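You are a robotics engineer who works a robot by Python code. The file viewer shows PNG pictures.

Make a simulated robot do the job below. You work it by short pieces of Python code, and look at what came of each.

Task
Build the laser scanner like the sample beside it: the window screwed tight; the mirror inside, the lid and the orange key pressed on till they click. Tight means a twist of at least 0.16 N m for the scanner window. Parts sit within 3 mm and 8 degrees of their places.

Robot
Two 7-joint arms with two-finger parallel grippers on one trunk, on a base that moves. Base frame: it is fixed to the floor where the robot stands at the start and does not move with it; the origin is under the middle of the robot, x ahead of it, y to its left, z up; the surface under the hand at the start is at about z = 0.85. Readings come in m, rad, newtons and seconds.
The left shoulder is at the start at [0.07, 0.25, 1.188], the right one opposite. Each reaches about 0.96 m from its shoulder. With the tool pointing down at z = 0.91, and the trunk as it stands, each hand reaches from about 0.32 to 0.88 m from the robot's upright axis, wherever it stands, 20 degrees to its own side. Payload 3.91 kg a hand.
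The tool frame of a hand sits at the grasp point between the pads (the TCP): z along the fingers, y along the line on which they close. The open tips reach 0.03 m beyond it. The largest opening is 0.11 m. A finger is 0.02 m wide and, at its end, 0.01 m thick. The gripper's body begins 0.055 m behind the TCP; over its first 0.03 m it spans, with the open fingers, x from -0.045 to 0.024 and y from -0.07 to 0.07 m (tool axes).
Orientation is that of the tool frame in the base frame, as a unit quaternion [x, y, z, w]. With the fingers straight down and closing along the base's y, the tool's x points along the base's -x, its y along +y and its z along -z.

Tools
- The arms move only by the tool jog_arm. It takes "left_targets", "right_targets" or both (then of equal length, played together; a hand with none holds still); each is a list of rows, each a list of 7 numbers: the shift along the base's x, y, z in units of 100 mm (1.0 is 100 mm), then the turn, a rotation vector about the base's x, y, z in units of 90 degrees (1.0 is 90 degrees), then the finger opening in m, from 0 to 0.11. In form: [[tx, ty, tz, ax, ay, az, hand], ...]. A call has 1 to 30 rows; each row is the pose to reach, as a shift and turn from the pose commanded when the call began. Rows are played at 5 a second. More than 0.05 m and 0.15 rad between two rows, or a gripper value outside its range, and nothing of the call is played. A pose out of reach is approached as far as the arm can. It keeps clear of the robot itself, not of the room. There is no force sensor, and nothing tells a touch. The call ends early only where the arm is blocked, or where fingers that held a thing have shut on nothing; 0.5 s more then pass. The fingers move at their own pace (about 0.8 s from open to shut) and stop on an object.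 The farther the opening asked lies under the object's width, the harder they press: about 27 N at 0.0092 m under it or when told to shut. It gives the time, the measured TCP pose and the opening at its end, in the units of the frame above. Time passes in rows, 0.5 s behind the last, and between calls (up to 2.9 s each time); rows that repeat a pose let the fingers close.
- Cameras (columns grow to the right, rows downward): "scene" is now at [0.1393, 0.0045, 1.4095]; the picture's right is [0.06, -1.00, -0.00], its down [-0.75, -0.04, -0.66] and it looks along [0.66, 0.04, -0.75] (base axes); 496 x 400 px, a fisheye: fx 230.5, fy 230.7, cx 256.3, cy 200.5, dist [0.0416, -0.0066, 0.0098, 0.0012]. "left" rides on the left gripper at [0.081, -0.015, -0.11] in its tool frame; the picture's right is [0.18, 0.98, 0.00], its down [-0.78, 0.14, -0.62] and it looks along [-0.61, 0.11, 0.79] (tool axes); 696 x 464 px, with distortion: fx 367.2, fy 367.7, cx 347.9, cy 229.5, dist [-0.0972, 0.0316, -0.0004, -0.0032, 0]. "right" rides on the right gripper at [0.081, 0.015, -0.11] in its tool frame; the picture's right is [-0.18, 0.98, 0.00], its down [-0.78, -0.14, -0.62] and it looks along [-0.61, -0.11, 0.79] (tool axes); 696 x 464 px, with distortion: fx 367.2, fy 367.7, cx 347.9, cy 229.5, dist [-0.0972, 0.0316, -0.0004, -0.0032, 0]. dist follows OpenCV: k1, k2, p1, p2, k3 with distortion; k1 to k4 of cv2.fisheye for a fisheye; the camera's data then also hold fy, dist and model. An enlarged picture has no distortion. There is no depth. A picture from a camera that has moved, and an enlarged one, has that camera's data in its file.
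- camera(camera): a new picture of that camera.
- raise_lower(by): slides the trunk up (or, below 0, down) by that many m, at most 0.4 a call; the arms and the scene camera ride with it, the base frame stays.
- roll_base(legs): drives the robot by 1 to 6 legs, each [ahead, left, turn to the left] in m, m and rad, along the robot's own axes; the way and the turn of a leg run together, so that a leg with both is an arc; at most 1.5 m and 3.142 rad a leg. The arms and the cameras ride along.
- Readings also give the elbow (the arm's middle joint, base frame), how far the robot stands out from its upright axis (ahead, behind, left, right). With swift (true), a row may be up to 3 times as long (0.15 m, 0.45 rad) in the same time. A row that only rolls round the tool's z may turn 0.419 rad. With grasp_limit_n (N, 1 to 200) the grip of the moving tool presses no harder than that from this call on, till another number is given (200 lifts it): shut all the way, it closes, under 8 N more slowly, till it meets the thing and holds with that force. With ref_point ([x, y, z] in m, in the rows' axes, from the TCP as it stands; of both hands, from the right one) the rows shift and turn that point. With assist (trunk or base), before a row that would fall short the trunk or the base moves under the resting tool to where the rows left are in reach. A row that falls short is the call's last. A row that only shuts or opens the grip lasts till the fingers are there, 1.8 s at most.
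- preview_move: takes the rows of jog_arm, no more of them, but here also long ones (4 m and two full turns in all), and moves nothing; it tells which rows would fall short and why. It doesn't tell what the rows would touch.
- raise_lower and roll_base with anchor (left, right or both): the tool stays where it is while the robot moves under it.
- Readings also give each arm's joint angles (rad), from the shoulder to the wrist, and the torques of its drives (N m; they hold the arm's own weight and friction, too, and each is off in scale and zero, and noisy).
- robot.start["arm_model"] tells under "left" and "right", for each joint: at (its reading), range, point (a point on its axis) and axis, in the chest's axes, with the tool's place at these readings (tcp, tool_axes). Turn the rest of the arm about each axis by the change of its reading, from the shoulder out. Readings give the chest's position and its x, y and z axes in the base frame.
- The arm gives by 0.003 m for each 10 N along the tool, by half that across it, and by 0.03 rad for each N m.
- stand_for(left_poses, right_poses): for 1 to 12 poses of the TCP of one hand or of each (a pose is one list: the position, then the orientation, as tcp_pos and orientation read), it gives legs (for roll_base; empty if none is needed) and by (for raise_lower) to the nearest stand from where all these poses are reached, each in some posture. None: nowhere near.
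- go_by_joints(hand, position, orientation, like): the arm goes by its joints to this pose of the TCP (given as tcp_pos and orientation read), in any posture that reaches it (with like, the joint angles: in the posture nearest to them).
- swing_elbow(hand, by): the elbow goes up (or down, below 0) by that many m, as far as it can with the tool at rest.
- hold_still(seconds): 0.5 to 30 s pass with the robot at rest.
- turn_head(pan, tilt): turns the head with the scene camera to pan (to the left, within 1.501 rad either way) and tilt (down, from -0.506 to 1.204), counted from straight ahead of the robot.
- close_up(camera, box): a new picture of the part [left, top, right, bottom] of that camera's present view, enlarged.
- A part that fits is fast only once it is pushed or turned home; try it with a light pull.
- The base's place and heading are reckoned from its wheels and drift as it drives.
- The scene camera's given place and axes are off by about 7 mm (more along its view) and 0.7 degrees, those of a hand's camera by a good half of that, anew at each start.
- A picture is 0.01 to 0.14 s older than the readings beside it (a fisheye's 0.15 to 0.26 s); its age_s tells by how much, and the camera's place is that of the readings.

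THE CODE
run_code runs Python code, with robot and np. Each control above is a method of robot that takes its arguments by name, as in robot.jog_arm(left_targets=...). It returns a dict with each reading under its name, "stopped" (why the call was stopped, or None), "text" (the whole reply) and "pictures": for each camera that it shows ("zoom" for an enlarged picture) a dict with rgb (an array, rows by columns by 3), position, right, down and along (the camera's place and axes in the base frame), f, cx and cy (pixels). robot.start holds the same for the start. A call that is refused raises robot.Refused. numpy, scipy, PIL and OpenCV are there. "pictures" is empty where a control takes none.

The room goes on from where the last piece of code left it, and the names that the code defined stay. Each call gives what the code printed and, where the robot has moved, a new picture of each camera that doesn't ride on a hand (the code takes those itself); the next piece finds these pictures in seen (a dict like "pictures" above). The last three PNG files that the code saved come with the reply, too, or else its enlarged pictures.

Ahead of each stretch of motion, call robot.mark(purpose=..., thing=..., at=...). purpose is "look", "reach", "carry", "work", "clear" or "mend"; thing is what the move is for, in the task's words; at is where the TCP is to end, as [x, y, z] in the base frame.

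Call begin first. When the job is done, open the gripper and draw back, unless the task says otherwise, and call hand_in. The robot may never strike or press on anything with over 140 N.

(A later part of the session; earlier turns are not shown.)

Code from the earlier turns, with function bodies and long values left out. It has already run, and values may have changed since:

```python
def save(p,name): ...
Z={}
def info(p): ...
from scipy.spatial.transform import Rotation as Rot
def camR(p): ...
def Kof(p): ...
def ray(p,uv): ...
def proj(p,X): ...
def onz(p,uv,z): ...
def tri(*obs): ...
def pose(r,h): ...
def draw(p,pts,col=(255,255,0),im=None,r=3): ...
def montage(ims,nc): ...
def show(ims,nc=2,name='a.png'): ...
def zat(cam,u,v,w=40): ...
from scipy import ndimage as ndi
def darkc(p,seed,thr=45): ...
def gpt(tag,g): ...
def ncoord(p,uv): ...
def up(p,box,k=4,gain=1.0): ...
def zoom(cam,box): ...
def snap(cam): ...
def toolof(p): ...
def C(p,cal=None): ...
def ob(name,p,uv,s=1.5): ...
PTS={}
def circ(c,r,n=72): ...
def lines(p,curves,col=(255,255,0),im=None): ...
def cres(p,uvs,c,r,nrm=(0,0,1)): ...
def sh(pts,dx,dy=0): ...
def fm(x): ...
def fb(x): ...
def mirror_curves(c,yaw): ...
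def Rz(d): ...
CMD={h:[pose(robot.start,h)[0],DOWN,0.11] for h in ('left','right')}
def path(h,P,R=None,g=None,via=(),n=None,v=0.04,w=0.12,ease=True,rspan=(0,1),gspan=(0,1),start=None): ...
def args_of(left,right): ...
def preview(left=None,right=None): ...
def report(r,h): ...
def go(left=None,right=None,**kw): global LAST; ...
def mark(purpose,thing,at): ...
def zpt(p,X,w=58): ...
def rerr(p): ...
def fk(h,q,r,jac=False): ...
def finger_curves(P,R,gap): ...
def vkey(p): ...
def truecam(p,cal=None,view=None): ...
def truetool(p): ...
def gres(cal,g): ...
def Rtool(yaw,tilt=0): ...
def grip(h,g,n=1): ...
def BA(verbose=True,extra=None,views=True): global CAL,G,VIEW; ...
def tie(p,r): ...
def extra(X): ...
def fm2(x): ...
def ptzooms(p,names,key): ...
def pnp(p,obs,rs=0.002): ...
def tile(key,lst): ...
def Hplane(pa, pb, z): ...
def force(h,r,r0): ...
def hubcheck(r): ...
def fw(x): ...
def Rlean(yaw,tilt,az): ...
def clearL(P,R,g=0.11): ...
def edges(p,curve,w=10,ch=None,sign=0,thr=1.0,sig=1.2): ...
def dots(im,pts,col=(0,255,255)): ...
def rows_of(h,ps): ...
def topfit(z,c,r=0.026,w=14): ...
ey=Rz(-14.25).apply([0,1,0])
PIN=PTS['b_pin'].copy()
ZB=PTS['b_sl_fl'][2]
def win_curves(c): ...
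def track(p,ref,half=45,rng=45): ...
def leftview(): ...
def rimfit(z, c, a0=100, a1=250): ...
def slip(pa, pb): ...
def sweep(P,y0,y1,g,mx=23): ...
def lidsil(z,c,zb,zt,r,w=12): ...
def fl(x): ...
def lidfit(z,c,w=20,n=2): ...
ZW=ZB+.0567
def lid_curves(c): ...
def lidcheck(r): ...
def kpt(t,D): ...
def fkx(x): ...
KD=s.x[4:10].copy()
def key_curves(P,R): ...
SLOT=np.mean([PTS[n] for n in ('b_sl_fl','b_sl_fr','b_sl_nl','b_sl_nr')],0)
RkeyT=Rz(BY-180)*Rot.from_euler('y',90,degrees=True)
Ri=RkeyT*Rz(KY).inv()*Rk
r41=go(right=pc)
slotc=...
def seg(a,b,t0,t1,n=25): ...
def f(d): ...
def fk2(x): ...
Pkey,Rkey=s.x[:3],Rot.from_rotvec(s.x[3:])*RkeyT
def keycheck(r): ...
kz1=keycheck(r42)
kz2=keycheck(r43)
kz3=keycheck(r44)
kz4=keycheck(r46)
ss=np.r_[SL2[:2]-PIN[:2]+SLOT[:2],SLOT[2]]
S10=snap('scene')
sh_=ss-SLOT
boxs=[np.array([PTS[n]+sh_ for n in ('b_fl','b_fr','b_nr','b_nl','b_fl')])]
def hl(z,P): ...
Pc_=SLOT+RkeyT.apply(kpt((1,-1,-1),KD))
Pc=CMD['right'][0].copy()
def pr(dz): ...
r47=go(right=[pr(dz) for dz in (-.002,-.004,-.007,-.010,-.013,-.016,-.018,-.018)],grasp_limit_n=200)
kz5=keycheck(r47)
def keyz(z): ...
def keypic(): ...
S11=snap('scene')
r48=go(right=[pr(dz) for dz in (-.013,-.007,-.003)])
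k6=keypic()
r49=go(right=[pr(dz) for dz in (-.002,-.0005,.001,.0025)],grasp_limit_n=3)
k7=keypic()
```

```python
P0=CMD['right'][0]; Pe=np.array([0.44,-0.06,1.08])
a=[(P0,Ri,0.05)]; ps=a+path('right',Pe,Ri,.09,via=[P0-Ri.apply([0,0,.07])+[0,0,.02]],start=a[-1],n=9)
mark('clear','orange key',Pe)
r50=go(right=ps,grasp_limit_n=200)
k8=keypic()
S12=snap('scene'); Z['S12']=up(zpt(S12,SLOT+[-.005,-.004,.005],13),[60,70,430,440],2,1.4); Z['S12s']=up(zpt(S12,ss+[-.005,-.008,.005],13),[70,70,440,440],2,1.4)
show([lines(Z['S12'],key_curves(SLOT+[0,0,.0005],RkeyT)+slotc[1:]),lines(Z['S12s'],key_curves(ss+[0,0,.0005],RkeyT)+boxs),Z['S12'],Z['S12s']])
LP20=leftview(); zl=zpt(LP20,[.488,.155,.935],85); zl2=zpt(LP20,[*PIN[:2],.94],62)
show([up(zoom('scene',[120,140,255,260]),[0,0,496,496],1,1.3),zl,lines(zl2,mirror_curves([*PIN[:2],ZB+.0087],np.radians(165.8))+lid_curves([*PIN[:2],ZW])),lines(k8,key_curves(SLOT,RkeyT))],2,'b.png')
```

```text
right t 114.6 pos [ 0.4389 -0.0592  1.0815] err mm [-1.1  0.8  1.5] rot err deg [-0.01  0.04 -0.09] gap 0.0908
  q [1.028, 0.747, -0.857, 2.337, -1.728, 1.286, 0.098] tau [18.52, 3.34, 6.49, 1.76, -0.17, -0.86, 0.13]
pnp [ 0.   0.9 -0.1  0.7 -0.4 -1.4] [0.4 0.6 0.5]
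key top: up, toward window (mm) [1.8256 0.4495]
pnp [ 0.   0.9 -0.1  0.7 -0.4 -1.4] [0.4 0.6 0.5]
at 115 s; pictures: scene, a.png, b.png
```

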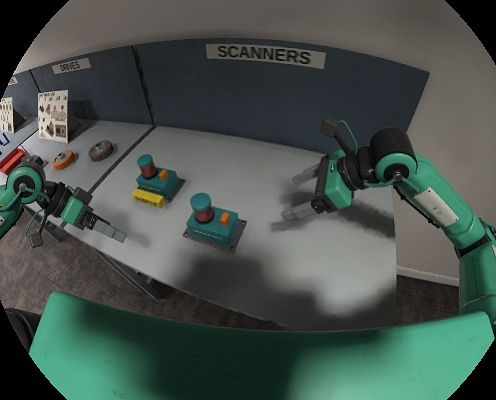

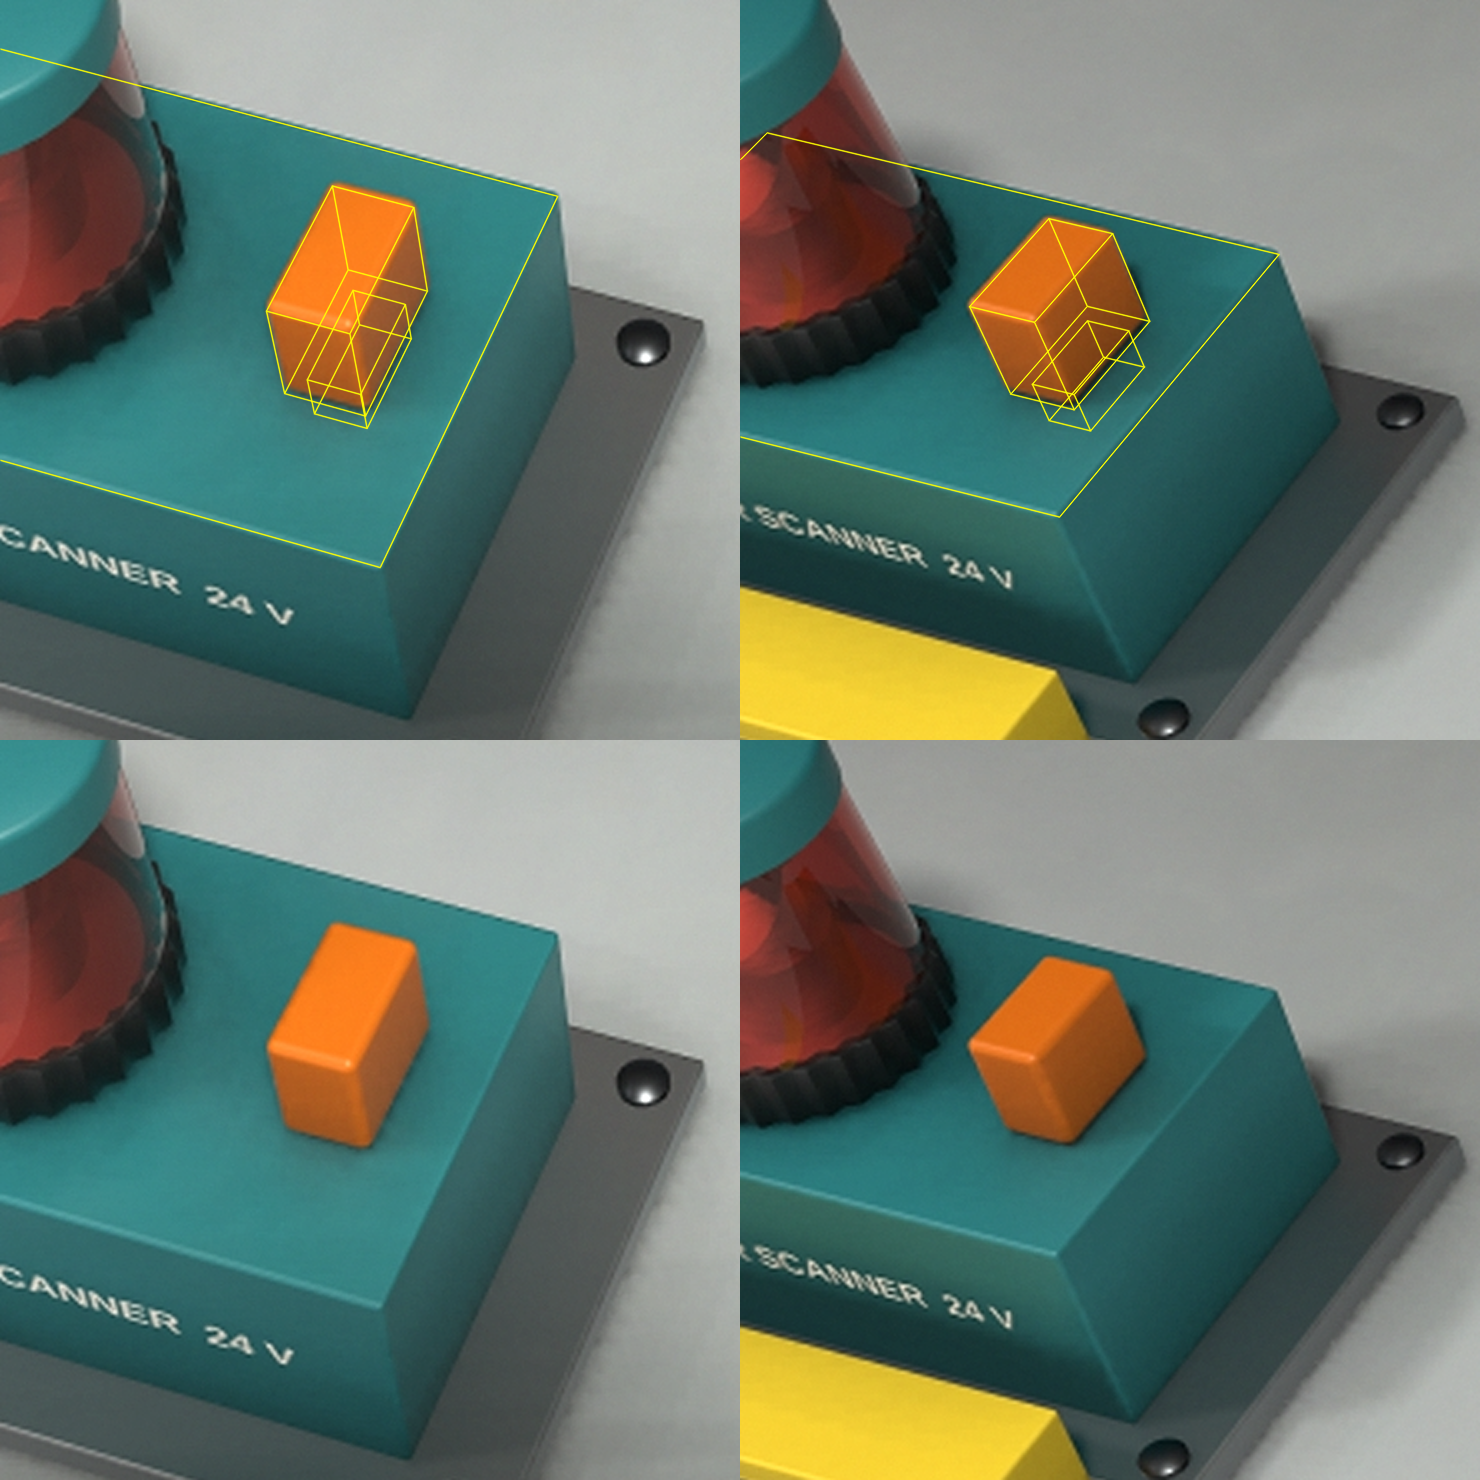

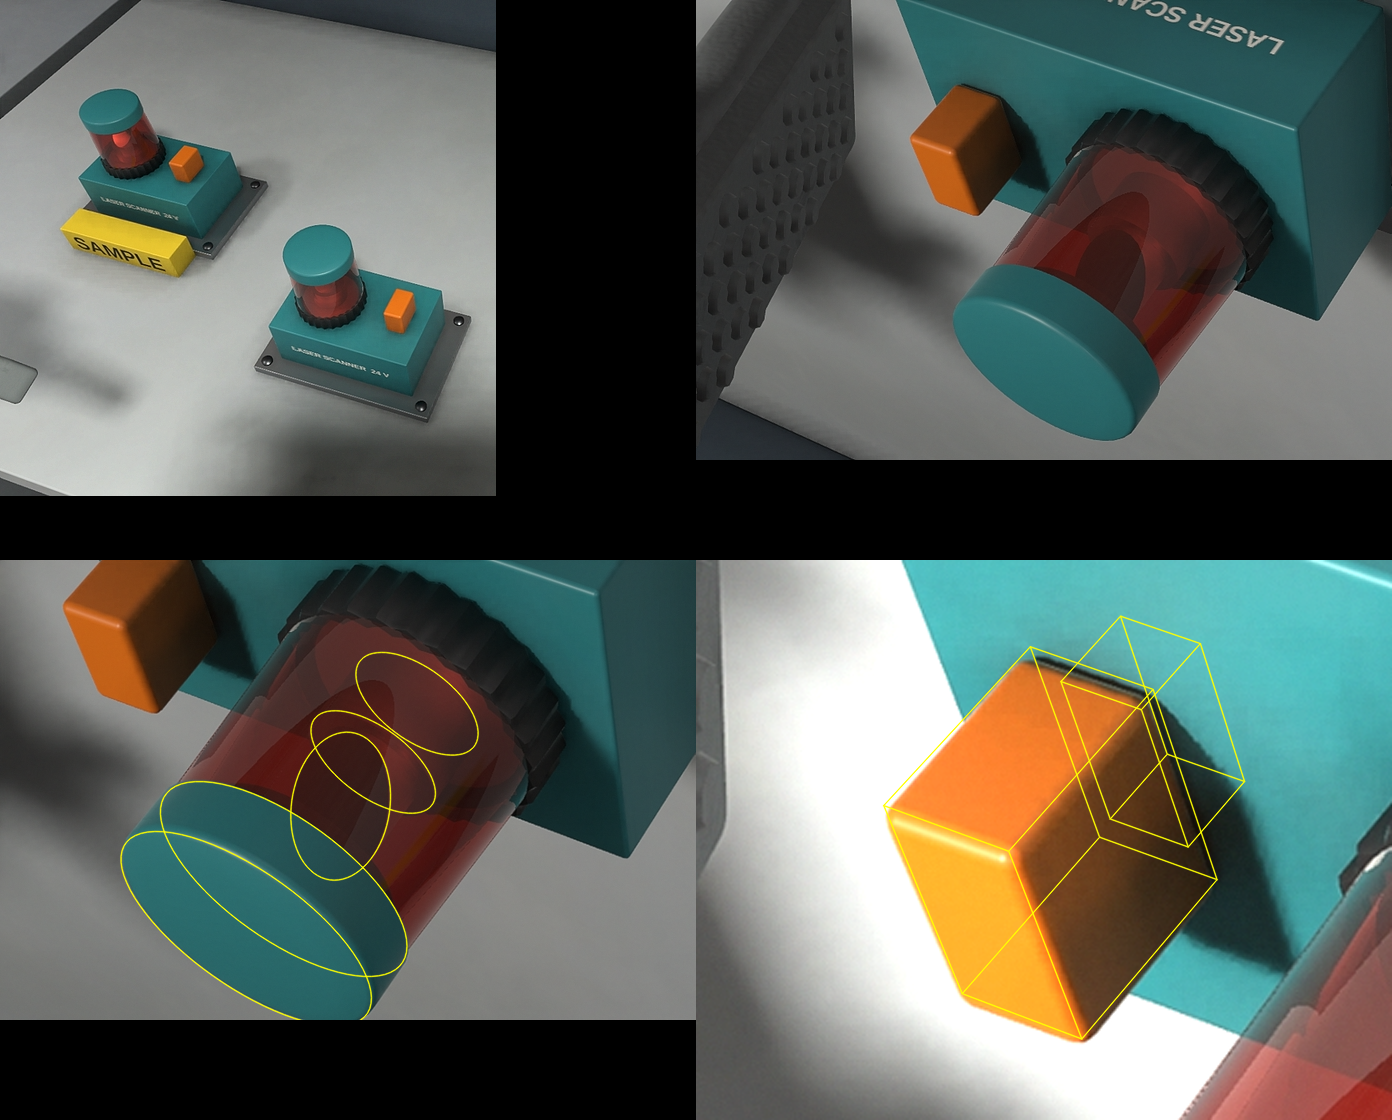

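```python
za=up(zpt(LP20,ss+[-.012,0,0.003],58),[261,170,435,290],4,1.6); zb=up(zpt(LP20,SLOT+[-.012,0,0.003],58),[261,170,435,290],4,1.3)
R20=snap('right'); tie(R20,r50); zc=zpt(R20,SLOT+[0,0,.008],58)
show([za,zb,lines(za,key_curves(ss,RkeyT)+boxs),lines(zb,key_curves(SLOT,RkeyT)+slotc)])
show([R20,zc],2,'b.png')
o,d=ray(C(Z['L6a']),(508,201)); print([ (Rz(14.25).apply(o+d*(z-o[2])/d[2]-SLOT)*1000).round(1) for z in SLOT[2]-np.array([.009,.010,.011,.012])])
X,e=tri((C(Z['L6a']),(506,199)),(C(Z['R6slot']),(977-696,273)),(C(Z['S4']),(779,592))); print('slot floor corner',Rz(14.25).apply(X-SLOT)*1000,e)
```

```text
[array([ 8.6,  4.4, -9. ]), array([  9. ,   4.5, -10. ]), array([  9.4,   4.6, -11. ]), array([  9.9,   4.6, -12. ])]
slot floor corner [  9.4956   4.2886 -11.2405] [0.0001, 0.0001, 0.0001]
at 115 s; pictures: a.png, b.png
```

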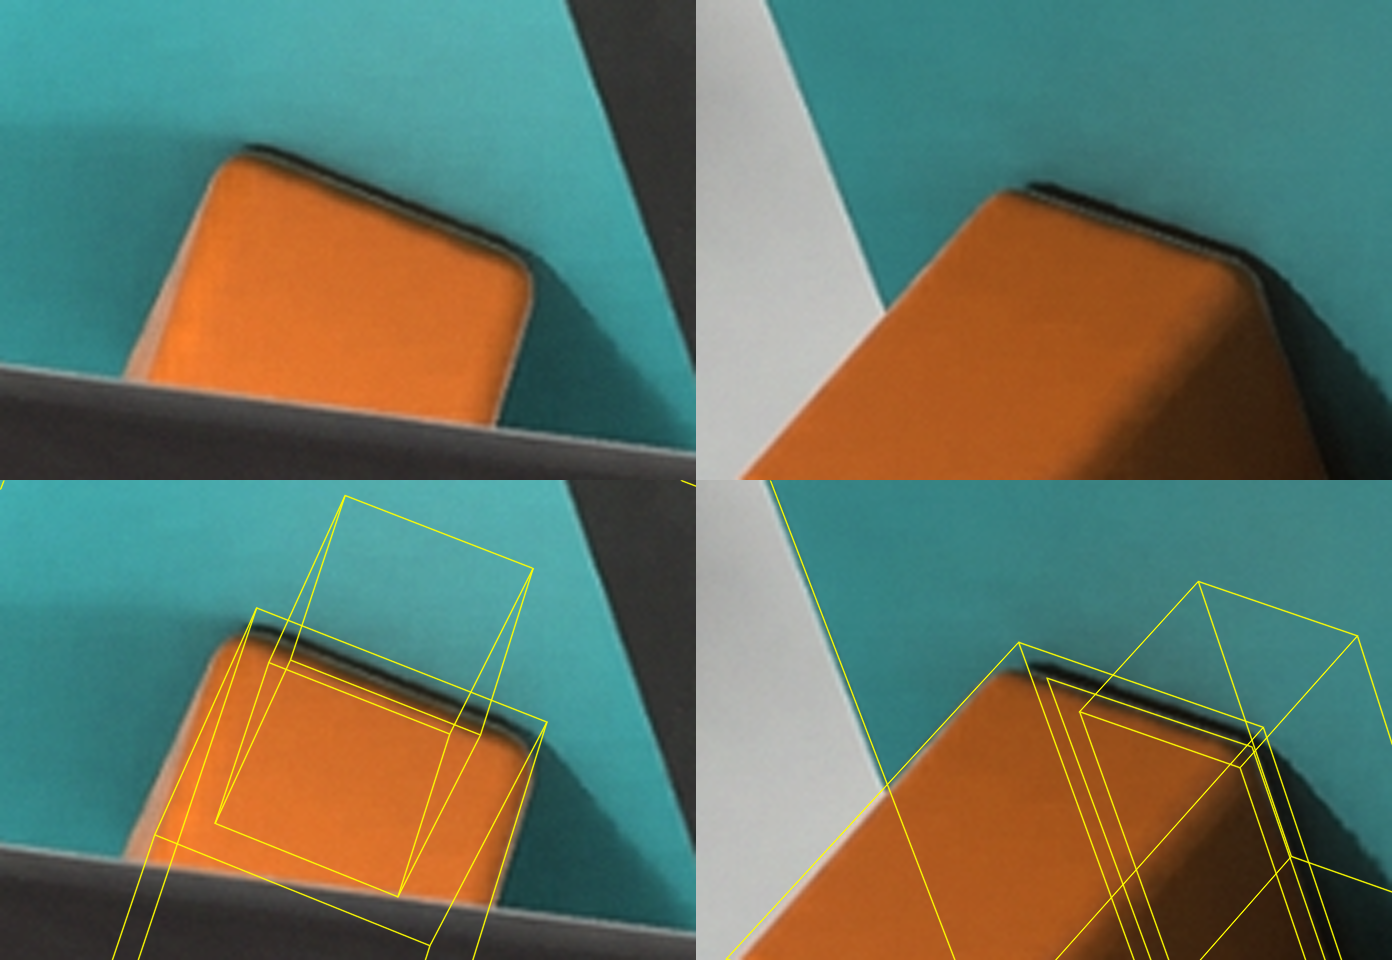

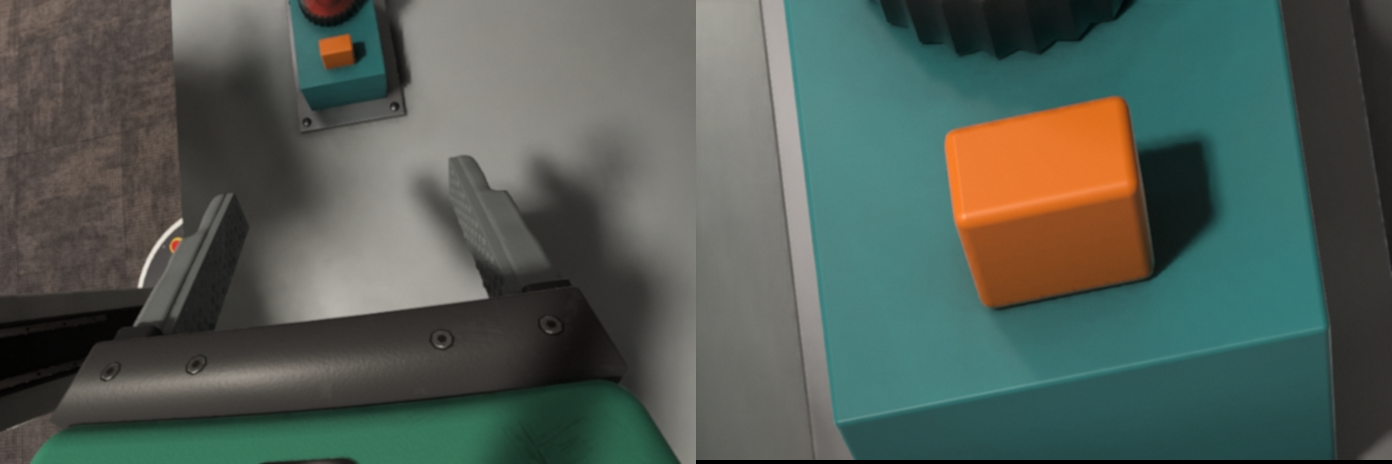

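Request:
hand_in()

```text
Handed in.
```

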